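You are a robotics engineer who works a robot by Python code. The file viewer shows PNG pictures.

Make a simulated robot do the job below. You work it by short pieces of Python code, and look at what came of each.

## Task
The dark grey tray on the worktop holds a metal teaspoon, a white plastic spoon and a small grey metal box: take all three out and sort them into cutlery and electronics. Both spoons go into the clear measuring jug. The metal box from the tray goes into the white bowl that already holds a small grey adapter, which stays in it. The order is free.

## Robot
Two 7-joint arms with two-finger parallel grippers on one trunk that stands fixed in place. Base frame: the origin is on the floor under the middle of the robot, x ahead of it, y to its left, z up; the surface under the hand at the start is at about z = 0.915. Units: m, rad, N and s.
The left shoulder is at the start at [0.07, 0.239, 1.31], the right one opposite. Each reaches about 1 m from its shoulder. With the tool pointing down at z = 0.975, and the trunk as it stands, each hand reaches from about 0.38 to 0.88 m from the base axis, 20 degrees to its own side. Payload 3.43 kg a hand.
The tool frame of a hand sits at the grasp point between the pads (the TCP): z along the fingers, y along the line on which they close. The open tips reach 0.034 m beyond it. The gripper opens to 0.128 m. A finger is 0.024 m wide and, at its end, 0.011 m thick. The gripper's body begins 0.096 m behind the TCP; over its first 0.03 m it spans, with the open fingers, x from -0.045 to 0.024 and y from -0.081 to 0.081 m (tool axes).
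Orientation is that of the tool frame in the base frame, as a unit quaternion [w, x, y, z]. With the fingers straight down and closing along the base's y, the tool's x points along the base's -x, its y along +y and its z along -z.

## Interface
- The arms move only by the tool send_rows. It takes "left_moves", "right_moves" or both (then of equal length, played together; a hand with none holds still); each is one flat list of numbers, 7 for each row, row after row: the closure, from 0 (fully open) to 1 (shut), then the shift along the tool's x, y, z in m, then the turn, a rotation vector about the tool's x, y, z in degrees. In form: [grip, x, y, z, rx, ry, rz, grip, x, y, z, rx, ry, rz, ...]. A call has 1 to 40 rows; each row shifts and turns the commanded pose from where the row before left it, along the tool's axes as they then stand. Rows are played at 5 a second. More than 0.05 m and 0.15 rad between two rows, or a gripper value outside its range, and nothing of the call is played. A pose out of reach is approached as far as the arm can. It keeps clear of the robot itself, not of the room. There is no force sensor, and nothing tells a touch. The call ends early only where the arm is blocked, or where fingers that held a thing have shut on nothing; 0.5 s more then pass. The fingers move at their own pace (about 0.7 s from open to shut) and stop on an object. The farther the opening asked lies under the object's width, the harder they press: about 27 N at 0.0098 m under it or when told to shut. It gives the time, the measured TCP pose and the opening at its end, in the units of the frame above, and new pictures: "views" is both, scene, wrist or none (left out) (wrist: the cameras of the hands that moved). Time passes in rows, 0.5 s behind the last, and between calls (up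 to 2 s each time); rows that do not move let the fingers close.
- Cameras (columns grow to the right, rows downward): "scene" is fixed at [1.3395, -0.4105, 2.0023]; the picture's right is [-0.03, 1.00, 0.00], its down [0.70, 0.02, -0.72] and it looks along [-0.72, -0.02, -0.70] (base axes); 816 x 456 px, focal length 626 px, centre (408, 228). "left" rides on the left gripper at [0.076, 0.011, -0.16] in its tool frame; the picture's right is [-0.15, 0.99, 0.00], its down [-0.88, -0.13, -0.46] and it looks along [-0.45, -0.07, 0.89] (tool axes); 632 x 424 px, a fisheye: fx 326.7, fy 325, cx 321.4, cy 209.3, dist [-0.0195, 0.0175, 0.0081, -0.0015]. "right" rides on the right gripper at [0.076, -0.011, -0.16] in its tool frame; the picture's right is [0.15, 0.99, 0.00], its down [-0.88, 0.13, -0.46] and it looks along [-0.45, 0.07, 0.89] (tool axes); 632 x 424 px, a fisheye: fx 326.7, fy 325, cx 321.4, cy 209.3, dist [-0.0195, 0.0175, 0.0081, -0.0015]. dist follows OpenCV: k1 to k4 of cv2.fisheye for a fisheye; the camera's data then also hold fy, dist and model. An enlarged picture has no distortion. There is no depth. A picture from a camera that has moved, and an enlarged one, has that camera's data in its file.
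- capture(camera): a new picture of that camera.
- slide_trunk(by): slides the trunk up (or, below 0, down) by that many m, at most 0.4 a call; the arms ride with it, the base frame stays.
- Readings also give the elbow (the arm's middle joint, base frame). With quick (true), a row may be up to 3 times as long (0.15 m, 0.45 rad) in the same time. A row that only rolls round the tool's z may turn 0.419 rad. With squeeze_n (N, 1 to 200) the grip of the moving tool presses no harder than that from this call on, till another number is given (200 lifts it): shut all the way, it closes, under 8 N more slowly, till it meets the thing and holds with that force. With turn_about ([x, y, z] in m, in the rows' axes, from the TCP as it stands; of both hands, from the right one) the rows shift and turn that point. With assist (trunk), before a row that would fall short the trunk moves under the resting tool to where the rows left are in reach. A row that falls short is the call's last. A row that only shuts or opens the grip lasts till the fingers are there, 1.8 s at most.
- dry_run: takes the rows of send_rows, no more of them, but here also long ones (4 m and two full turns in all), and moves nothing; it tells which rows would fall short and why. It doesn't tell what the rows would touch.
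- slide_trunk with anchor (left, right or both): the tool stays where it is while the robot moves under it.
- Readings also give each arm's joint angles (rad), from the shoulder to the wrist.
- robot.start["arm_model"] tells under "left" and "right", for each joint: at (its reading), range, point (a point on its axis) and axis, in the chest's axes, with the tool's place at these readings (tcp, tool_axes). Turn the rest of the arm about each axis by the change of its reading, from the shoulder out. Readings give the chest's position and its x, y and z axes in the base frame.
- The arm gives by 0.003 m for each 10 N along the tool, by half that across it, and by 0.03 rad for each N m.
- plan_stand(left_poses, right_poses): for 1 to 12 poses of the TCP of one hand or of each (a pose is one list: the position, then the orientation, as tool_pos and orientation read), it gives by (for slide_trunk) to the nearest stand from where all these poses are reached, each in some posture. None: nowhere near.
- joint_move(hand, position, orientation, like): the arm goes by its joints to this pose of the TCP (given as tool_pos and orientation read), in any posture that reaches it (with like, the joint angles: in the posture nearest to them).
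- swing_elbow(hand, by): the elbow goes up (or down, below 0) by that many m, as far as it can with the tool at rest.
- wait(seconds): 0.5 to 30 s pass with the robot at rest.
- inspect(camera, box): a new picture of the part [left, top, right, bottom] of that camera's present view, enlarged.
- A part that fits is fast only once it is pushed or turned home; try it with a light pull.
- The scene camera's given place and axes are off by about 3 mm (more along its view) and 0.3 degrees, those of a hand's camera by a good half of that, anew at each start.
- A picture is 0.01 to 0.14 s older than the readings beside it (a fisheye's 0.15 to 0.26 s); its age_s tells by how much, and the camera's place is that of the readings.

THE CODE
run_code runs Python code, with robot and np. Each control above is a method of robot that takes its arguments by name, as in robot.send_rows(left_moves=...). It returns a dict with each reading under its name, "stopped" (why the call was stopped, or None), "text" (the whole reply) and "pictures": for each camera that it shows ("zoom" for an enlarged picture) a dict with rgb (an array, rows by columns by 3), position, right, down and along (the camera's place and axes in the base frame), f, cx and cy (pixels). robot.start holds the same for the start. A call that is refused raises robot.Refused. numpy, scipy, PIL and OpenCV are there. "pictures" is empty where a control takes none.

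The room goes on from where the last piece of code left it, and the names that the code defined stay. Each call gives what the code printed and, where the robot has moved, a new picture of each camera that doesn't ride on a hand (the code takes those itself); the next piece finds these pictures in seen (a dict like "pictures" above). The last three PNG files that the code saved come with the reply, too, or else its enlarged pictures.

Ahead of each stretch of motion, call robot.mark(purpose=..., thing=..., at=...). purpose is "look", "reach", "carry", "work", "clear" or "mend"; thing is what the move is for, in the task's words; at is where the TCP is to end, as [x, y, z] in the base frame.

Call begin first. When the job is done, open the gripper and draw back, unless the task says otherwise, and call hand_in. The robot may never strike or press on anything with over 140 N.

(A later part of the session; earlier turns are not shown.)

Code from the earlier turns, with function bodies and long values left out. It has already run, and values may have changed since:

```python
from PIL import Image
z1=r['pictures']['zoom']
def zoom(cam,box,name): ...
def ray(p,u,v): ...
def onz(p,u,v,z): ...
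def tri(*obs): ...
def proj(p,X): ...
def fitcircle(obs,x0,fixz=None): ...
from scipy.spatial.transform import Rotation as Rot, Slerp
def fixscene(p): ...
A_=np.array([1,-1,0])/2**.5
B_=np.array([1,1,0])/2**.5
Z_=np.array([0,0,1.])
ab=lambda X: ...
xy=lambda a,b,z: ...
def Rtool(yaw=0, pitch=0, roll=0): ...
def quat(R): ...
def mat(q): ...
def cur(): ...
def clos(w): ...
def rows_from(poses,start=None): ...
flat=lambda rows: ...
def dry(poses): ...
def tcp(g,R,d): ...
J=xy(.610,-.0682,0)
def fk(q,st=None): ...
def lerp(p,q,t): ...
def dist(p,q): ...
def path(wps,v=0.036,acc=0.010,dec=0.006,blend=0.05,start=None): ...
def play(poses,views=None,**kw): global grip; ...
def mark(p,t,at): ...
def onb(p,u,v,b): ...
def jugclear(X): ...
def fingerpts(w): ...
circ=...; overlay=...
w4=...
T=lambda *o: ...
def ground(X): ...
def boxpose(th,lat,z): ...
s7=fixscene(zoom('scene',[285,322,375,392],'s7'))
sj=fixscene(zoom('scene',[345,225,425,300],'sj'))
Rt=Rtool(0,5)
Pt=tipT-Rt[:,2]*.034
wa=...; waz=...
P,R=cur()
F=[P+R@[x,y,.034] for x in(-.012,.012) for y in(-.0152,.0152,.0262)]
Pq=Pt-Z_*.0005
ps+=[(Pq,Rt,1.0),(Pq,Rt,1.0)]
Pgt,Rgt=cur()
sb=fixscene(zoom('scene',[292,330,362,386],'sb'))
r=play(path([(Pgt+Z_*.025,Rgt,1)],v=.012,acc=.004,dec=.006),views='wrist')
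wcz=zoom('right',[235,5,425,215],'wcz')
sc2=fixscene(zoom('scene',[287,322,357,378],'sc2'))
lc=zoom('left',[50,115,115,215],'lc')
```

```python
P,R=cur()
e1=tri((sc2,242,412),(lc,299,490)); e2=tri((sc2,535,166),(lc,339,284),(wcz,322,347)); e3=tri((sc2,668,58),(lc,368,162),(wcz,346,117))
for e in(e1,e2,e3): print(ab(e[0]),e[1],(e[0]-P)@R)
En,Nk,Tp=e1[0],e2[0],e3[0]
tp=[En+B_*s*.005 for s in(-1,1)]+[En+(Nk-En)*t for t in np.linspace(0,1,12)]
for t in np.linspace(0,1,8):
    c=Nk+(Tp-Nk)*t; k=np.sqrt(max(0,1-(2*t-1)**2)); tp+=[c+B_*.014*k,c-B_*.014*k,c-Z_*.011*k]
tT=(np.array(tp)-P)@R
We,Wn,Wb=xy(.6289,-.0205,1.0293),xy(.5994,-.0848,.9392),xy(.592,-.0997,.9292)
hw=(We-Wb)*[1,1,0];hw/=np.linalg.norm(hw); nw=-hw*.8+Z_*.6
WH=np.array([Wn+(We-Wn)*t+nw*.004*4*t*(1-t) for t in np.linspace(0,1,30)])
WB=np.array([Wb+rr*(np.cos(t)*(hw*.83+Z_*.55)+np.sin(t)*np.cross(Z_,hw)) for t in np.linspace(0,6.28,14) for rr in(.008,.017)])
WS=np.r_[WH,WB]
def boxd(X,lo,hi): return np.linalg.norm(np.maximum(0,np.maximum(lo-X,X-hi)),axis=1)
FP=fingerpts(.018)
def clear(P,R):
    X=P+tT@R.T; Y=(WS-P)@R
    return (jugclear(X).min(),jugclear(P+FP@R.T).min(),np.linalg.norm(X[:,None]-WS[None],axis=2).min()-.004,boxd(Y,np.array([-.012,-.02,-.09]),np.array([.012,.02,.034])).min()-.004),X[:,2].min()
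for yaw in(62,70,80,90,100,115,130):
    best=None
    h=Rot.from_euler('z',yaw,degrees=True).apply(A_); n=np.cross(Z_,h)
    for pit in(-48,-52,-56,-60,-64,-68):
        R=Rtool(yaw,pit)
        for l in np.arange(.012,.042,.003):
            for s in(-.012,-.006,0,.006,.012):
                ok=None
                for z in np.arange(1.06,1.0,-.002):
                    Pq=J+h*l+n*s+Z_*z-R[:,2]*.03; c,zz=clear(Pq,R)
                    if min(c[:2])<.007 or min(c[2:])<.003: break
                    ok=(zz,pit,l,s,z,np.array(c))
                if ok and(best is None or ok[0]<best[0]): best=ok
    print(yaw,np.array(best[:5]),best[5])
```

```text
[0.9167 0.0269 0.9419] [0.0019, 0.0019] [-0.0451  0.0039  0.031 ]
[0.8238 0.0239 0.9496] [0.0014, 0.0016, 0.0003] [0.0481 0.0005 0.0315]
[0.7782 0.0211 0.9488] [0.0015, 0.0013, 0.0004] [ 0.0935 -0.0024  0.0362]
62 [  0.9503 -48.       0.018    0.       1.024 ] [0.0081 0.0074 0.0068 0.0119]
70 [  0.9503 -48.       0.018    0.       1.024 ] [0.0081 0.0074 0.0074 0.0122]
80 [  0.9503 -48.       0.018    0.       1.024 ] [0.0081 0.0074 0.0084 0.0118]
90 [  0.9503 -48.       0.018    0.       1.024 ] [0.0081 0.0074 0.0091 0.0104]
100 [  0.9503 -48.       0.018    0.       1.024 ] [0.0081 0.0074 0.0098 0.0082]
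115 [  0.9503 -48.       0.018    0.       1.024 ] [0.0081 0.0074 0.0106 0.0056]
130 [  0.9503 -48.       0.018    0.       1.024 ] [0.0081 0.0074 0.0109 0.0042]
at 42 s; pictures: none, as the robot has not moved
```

```python
P0,R0=cur()
for yaw in(66,72,80):
    Rj2=Rtool(yaw,-48); h=Rot.from_euler('z',yaw,degrees=True).apply(A_)
    Pj2=J+h*.019+Z_*1.0225-Rj2[:,2]*.03
    Rm=lerp((P0,R0,1),(P0,Rj2,1),.33)[1]
    ps=path([(P0+Z_*.10,R0,1),(np.r_[(P0*.78+Pj2*.22)[:2],1.17],Rm,1),(Pj2+Z_*.13-h*.004,Rj2,1)],blend=.06,v=.032,acc=.007)
    ps2=path([(Pj2,Rj2,1)],start=ps[-1],v=.028,dec=.004)
    t=dry(ps+ps2)['text']; print(yaw,len(ps),len(ps2),t)
    if t.startswith('every'): break
cl=np.array([list(clear(P,R)[0])+[clear(P,R)[1]] for P,R,g in ps+ps2]); print(cl)
if t.startswith('every') and cl[:len(ps),:2].min()>.02:
    mark('carry','metal teaspoon',Pj2)
    r=play(ps,views='wrist'); w3=r['pictures']['right']
    P,R=cur()
    sets=[(circ(J,.059,1.058),(255,0,0)),(circ(J,.05,.915),(0,0,255)),(P+tT@R.T,(0,200,0))]
    overlay(w3,sets,'w3.png')
    s3=fixscene(zoom('scene',[325,170,455,300],'s3')); overlay(s3,sets,'s3.png')
```

```text
66 22 10 every row is in reach
[[0.1375 0.19   0.169  0.2341 0.9419]
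 [0.1368 0.1913 0.1647 0.2332 0.952 ]
 [0.1356 0.1945 0.1589 0.2318 0.9685]
 [0.134  0.201  0.1533 0.2297 0.9915]
 [0.1289 0.1976 0.1481 0.2258 1.0195]
 [0.1183 0.191  0.1423 0.2211 1.046 ]
 [0.1065 0.1824 0.1363 0.2157 1.0668]
 [0.0979 0.1758 0.1323 0.2105 1.082 ]
 [0.0902 0.1692 0.1286 0.2038 1.0941]
 [0.0811 0.1599 0.1228 0.1941 1.1012]
 [0.0695 0.1467 0.1144 0.1812 1.103 ]
 [0.0553 0.1297 0.1035 0.1647 1.1002]
 [0.0427 0.1124 0.0929 0.1482 1.0961]
 [0.0333 0.0976 0.0851 0.1335 1.0923]
 [0.0297 0.0865 0.0805 0.1215 1.0889]
 [0.033  0.08   0.0784 0.1129 1.0859]
 [0.0344 0.0777 0.0789 0.1085 1.0835]
 [0.0347 0.0783 0.0813 0.1084 1.0817]
 [0.0309 0.0814 0.0844 0.1105 1.0804]
 [0.0274 0.085  0.0872 0.1128 1.0795]
 [0.0252 0.0877 0.0892 0.1144 1.079 ]
 [0.0244 0.0887 0.0899 0.115  1.0788]
 [0.0211 0.0844 0.0865 0.1105 1.0741]
 [0.0156 0.0722 0.0767 0.0977 1.0604]
 [0.0147 0.0536 0.0611 0.0772 1.0378]
 [0.0138 0.0387 0.0454 0.0574 1.0143]
 [0.013  0.0276 0.0326 0.0426 0.9944]
 [0.0124 0.0226 0.0226 0.0309 0.9781]
 [0.0119 0.0177 0.0149 0.0219 0.9654]
 [0.0084 0.0118 0.0096 0.0155 0.9563]
 [0.0073 0.0082 0.0066 0.0117 0.9507]
 [0.0071 0.0068 0.0056 0.0104 0.9488]]
rows 22 stopped None ab [ 0.6059 -0.0752  1.1727] err [-0.0011 -0.0003  0.0001] rot err [ 0.1559 -0.1046 -0.0158] w 0.0068 elbow [0.5462 0.0247 1.5492] [2.224, 0.23, 1.794, 2.449, 1.569, 1.682, 0.178] t 46.5
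s3 3.51 times; it has an f, cx and cy of its own (456, 816, 3) {'position': array([ 1.3395, -0.4105,  2.0023]), 'right': array([-0.027 ,  0.9996,  0.    ]), 'down': array([ 0.6974,  0.0188, -0.7164]), 'along': array([-0.7162, -0.0193, -0.6977]), 'f': 2197.3, 'cx': 471.1, 'cy': 203.4, 'age_s': 0.021}
at 47 s; pictures: scene, w3.png, s3.png
```

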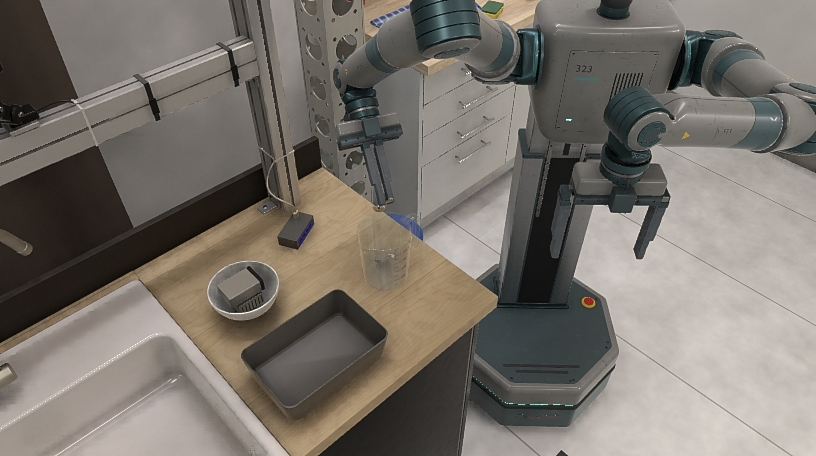

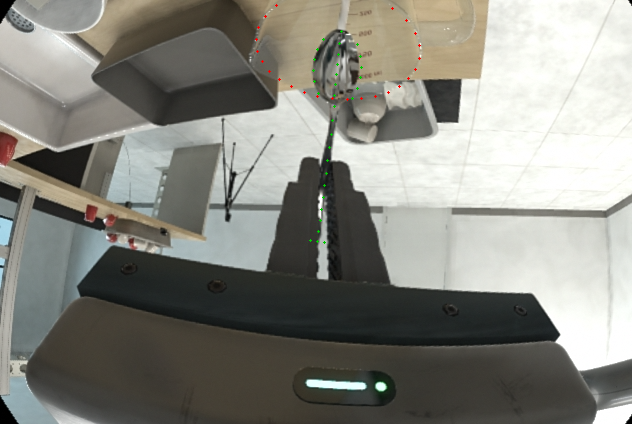

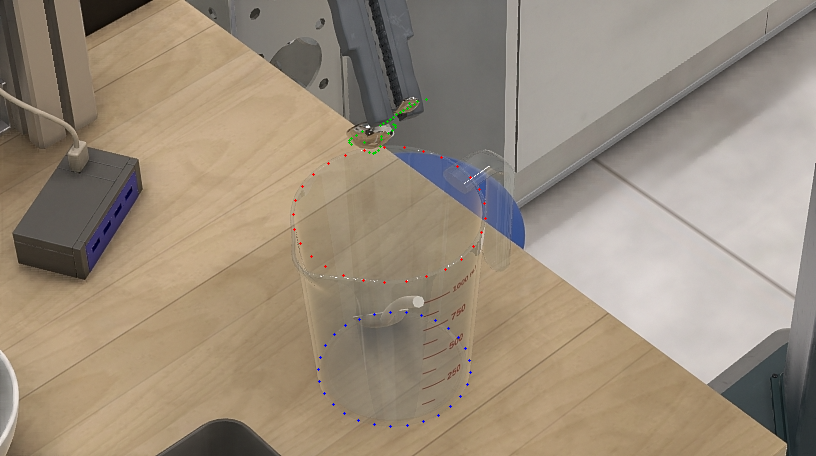

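```python
ps=path([(Pj2,Rj2,1)],v=.028,acc=.008,dec=.004)
t=dry(ps)['text']; print(t)
if t.startswith('every'):
    mark('carry','metal teaspoon',Pj2)
    r=play(ps)
    if not r['stopped'] and np.linalg.norm(cur()[0]-Pj2)<.006:
        mark('clear','metal teaspoon',Pj2)
        r=play([(*cur(),clos(.019))],views='wrist'); w4b=r['pictures']['right']; Image.fromarray(w4b['rgb']).save('w4.png')
    s3=fixscene(zoom('scene',[335,190,445,300],'s3'))
```

```text
every row is in reach
rows 10 stopped None ab [ 0.6092 -0.0736  1.0433] err [ 0.0005 -0.0024  0.0007] rot err [0.294  0.0547 0.0688] w 0.0068 elbow [ 0.6114 -0.0023  1.4395] [1.972, 0.41, 2.122, 2.4, 1.836, 1.665, -0.035] t 48.9
rows 1 stopped None ab [ 0.6092 -0.0735  1.043 ] err [ 0.0001  0.0001 -0.0003] rot err [-0.649  -0.0801 -0.3504] w 0.0192 elbow [ 0.6109 -0.0062  1.4395] [1.97, 0.41, 2.122, 2.395, 1.829, 1.663, -0.033] t 49.6
s3 4.15 times; it has an f, cx and cy of its own (456, 816, 3) {'position': array([ 1.3395, -0.4105,  2.0023]), 'right': array([-0.027 ,  0.9996,  0.    ]), 'down': array([ 0.6974,  0.0188, -0.7164]), 'along': array([-0.7162, -0.0193, -0.6977]), 'f': 2596.8, 'cx': 482.6, 'cy': 157.5, 'age_s': 0.051}
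at 50 s; pictures: scene, w4.png, s3.png
```

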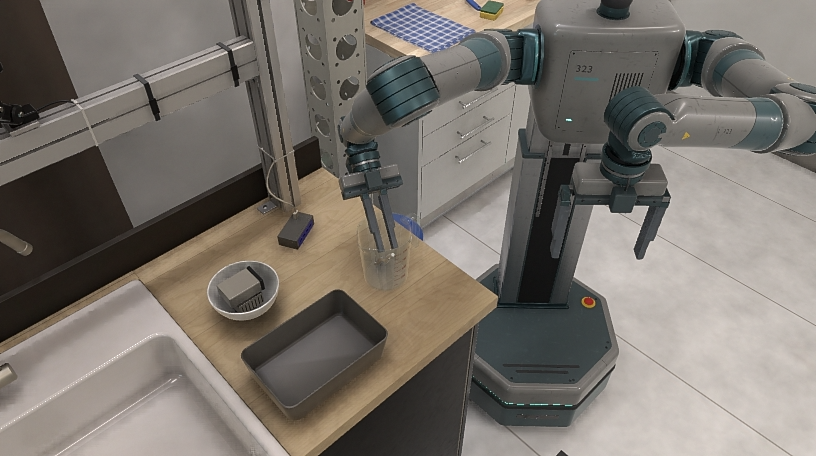

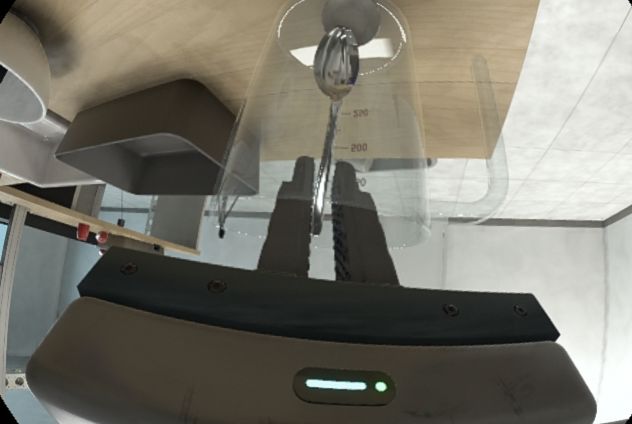

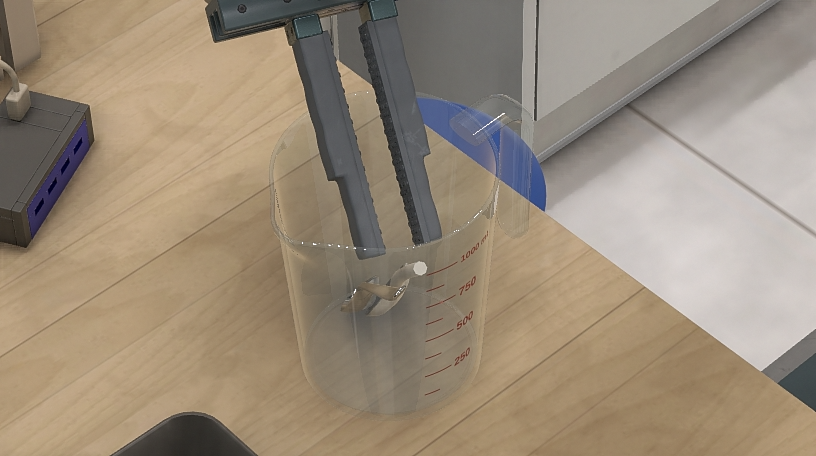

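```python
P0,R0=cur()
Pe=P0+Z_*.20+A_*.03; Re=Rtool(62,-25)
ps=path([(P0+Z_*.08,R0,clos(.019)),(Pe,Re,0.0)],blend=.03)
print(min(jugclear(P+fingerpts((1-g)*.128)@R.T).min() for P,R,g in ps))
t=dry(ps)['text']; print(t)
if t.startswith('every'):
    mark('clear','metal teaspoon',Pe)
    r=play(ps)
f1=fixscene(zoom('scene',[340,195,450,305],'f1'))
f2=fixscene(zoom('scene',[195,245,295,335],'f2'))
f3=zoom('left',[10,0,120,80],'f3')
```

```text
0.008408295597895698
every row is in reach
rows 11 stopped None ab [ 0.6374 -0.0716  1.244 ] err [-0.0019  0.002   0.001 ] rot err [ 0.38   -0.0486  0.0747] w 0.1258 elbow [0.4533 0.1361 1.5588] [2.201, -0.108, 1.6, 2.25, 1.354, 1.538, 0.75] t 52.7
f1 4.15 times; it has an f, cx and cy of its own (456, 816, 3) {'position': array([ 1.3395, -0.4105,  2.0023]), 'right': array([-0.027 ,  0.9996,  0.    ]), 'down': array([ 0.6974,  0.0188, -0.7164]), 'along': array([-0.7162, -0.0193, -0.6977]), 'f': 2596.8, 'cx': 461.9, 'cy': 136.8, 'age_s': 0.048}
f2 5.07 times; it has an f, cx and cy of its own (456, 816, 3) {'position': array([ 1.3395, -0.4105,  2.0023]), 'right': array([-0.027 ,  0.9996,  0.    ]), 'down': array([ 0.6974,  0.0188, -0.7164]), 'along': array([-0.7162, -0.0193, -0.6977]), 'f': 3173.9, 'cx': 1233.9, 'cy': -86.1, 'age_s': 0.048}
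f3 1.17 times; it has an f, cx and cy of its own (632, 632, 3) {'position': array([ 0.537 , -0.099 ,  1.4317]), 'right': array([0.1457, 0.9893, 0.0013]), 'down': array([ 0.8816, -0.1305,  0.4536]), 'along': array([ 0.4489, -0.065 , -0.8912]), 'f': 382.4, 'cx': 819.9, 'cy': 819.9, 'age_s': 0.237}
at 53 s; pictures: scene, f1.png, f2.png, f3.png
```

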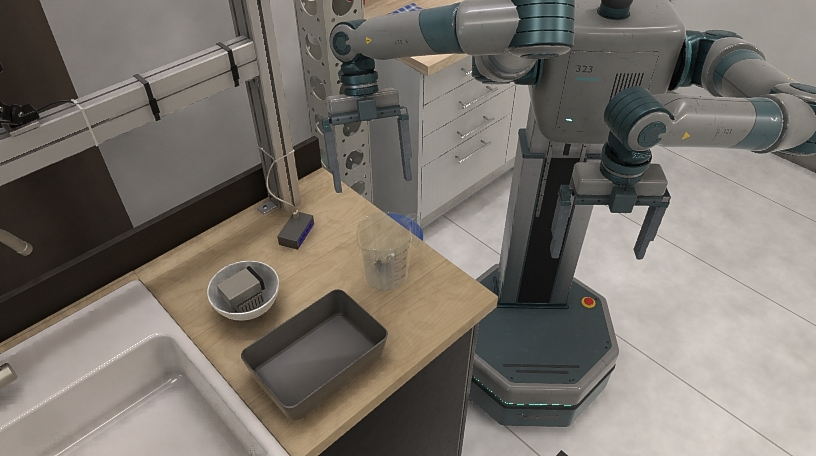

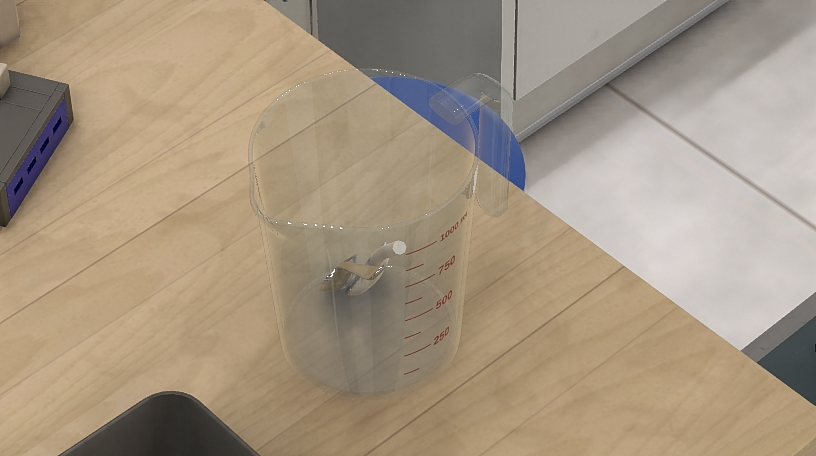

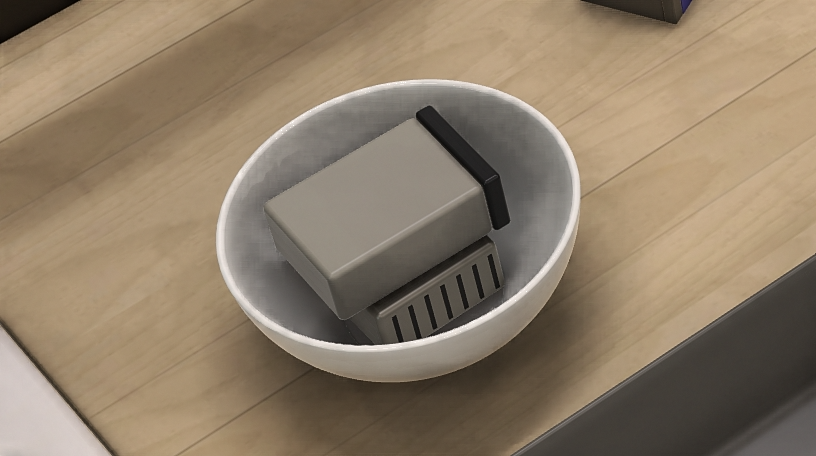

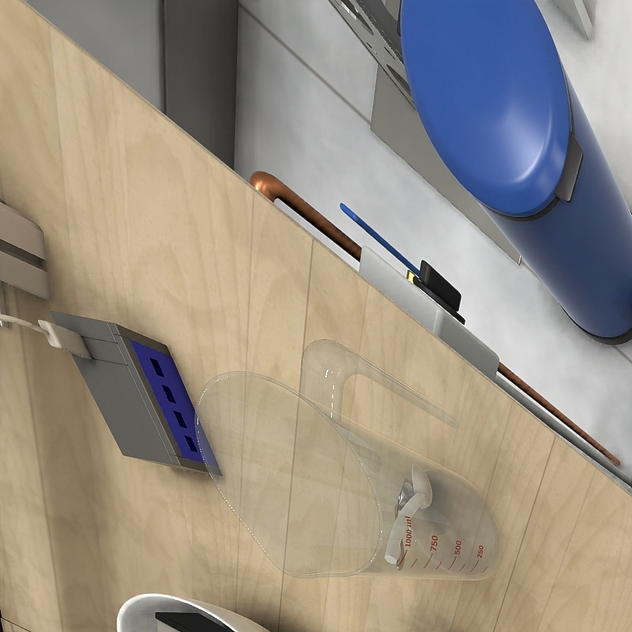

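Request:
hand_in()

```text
Handed in.
```

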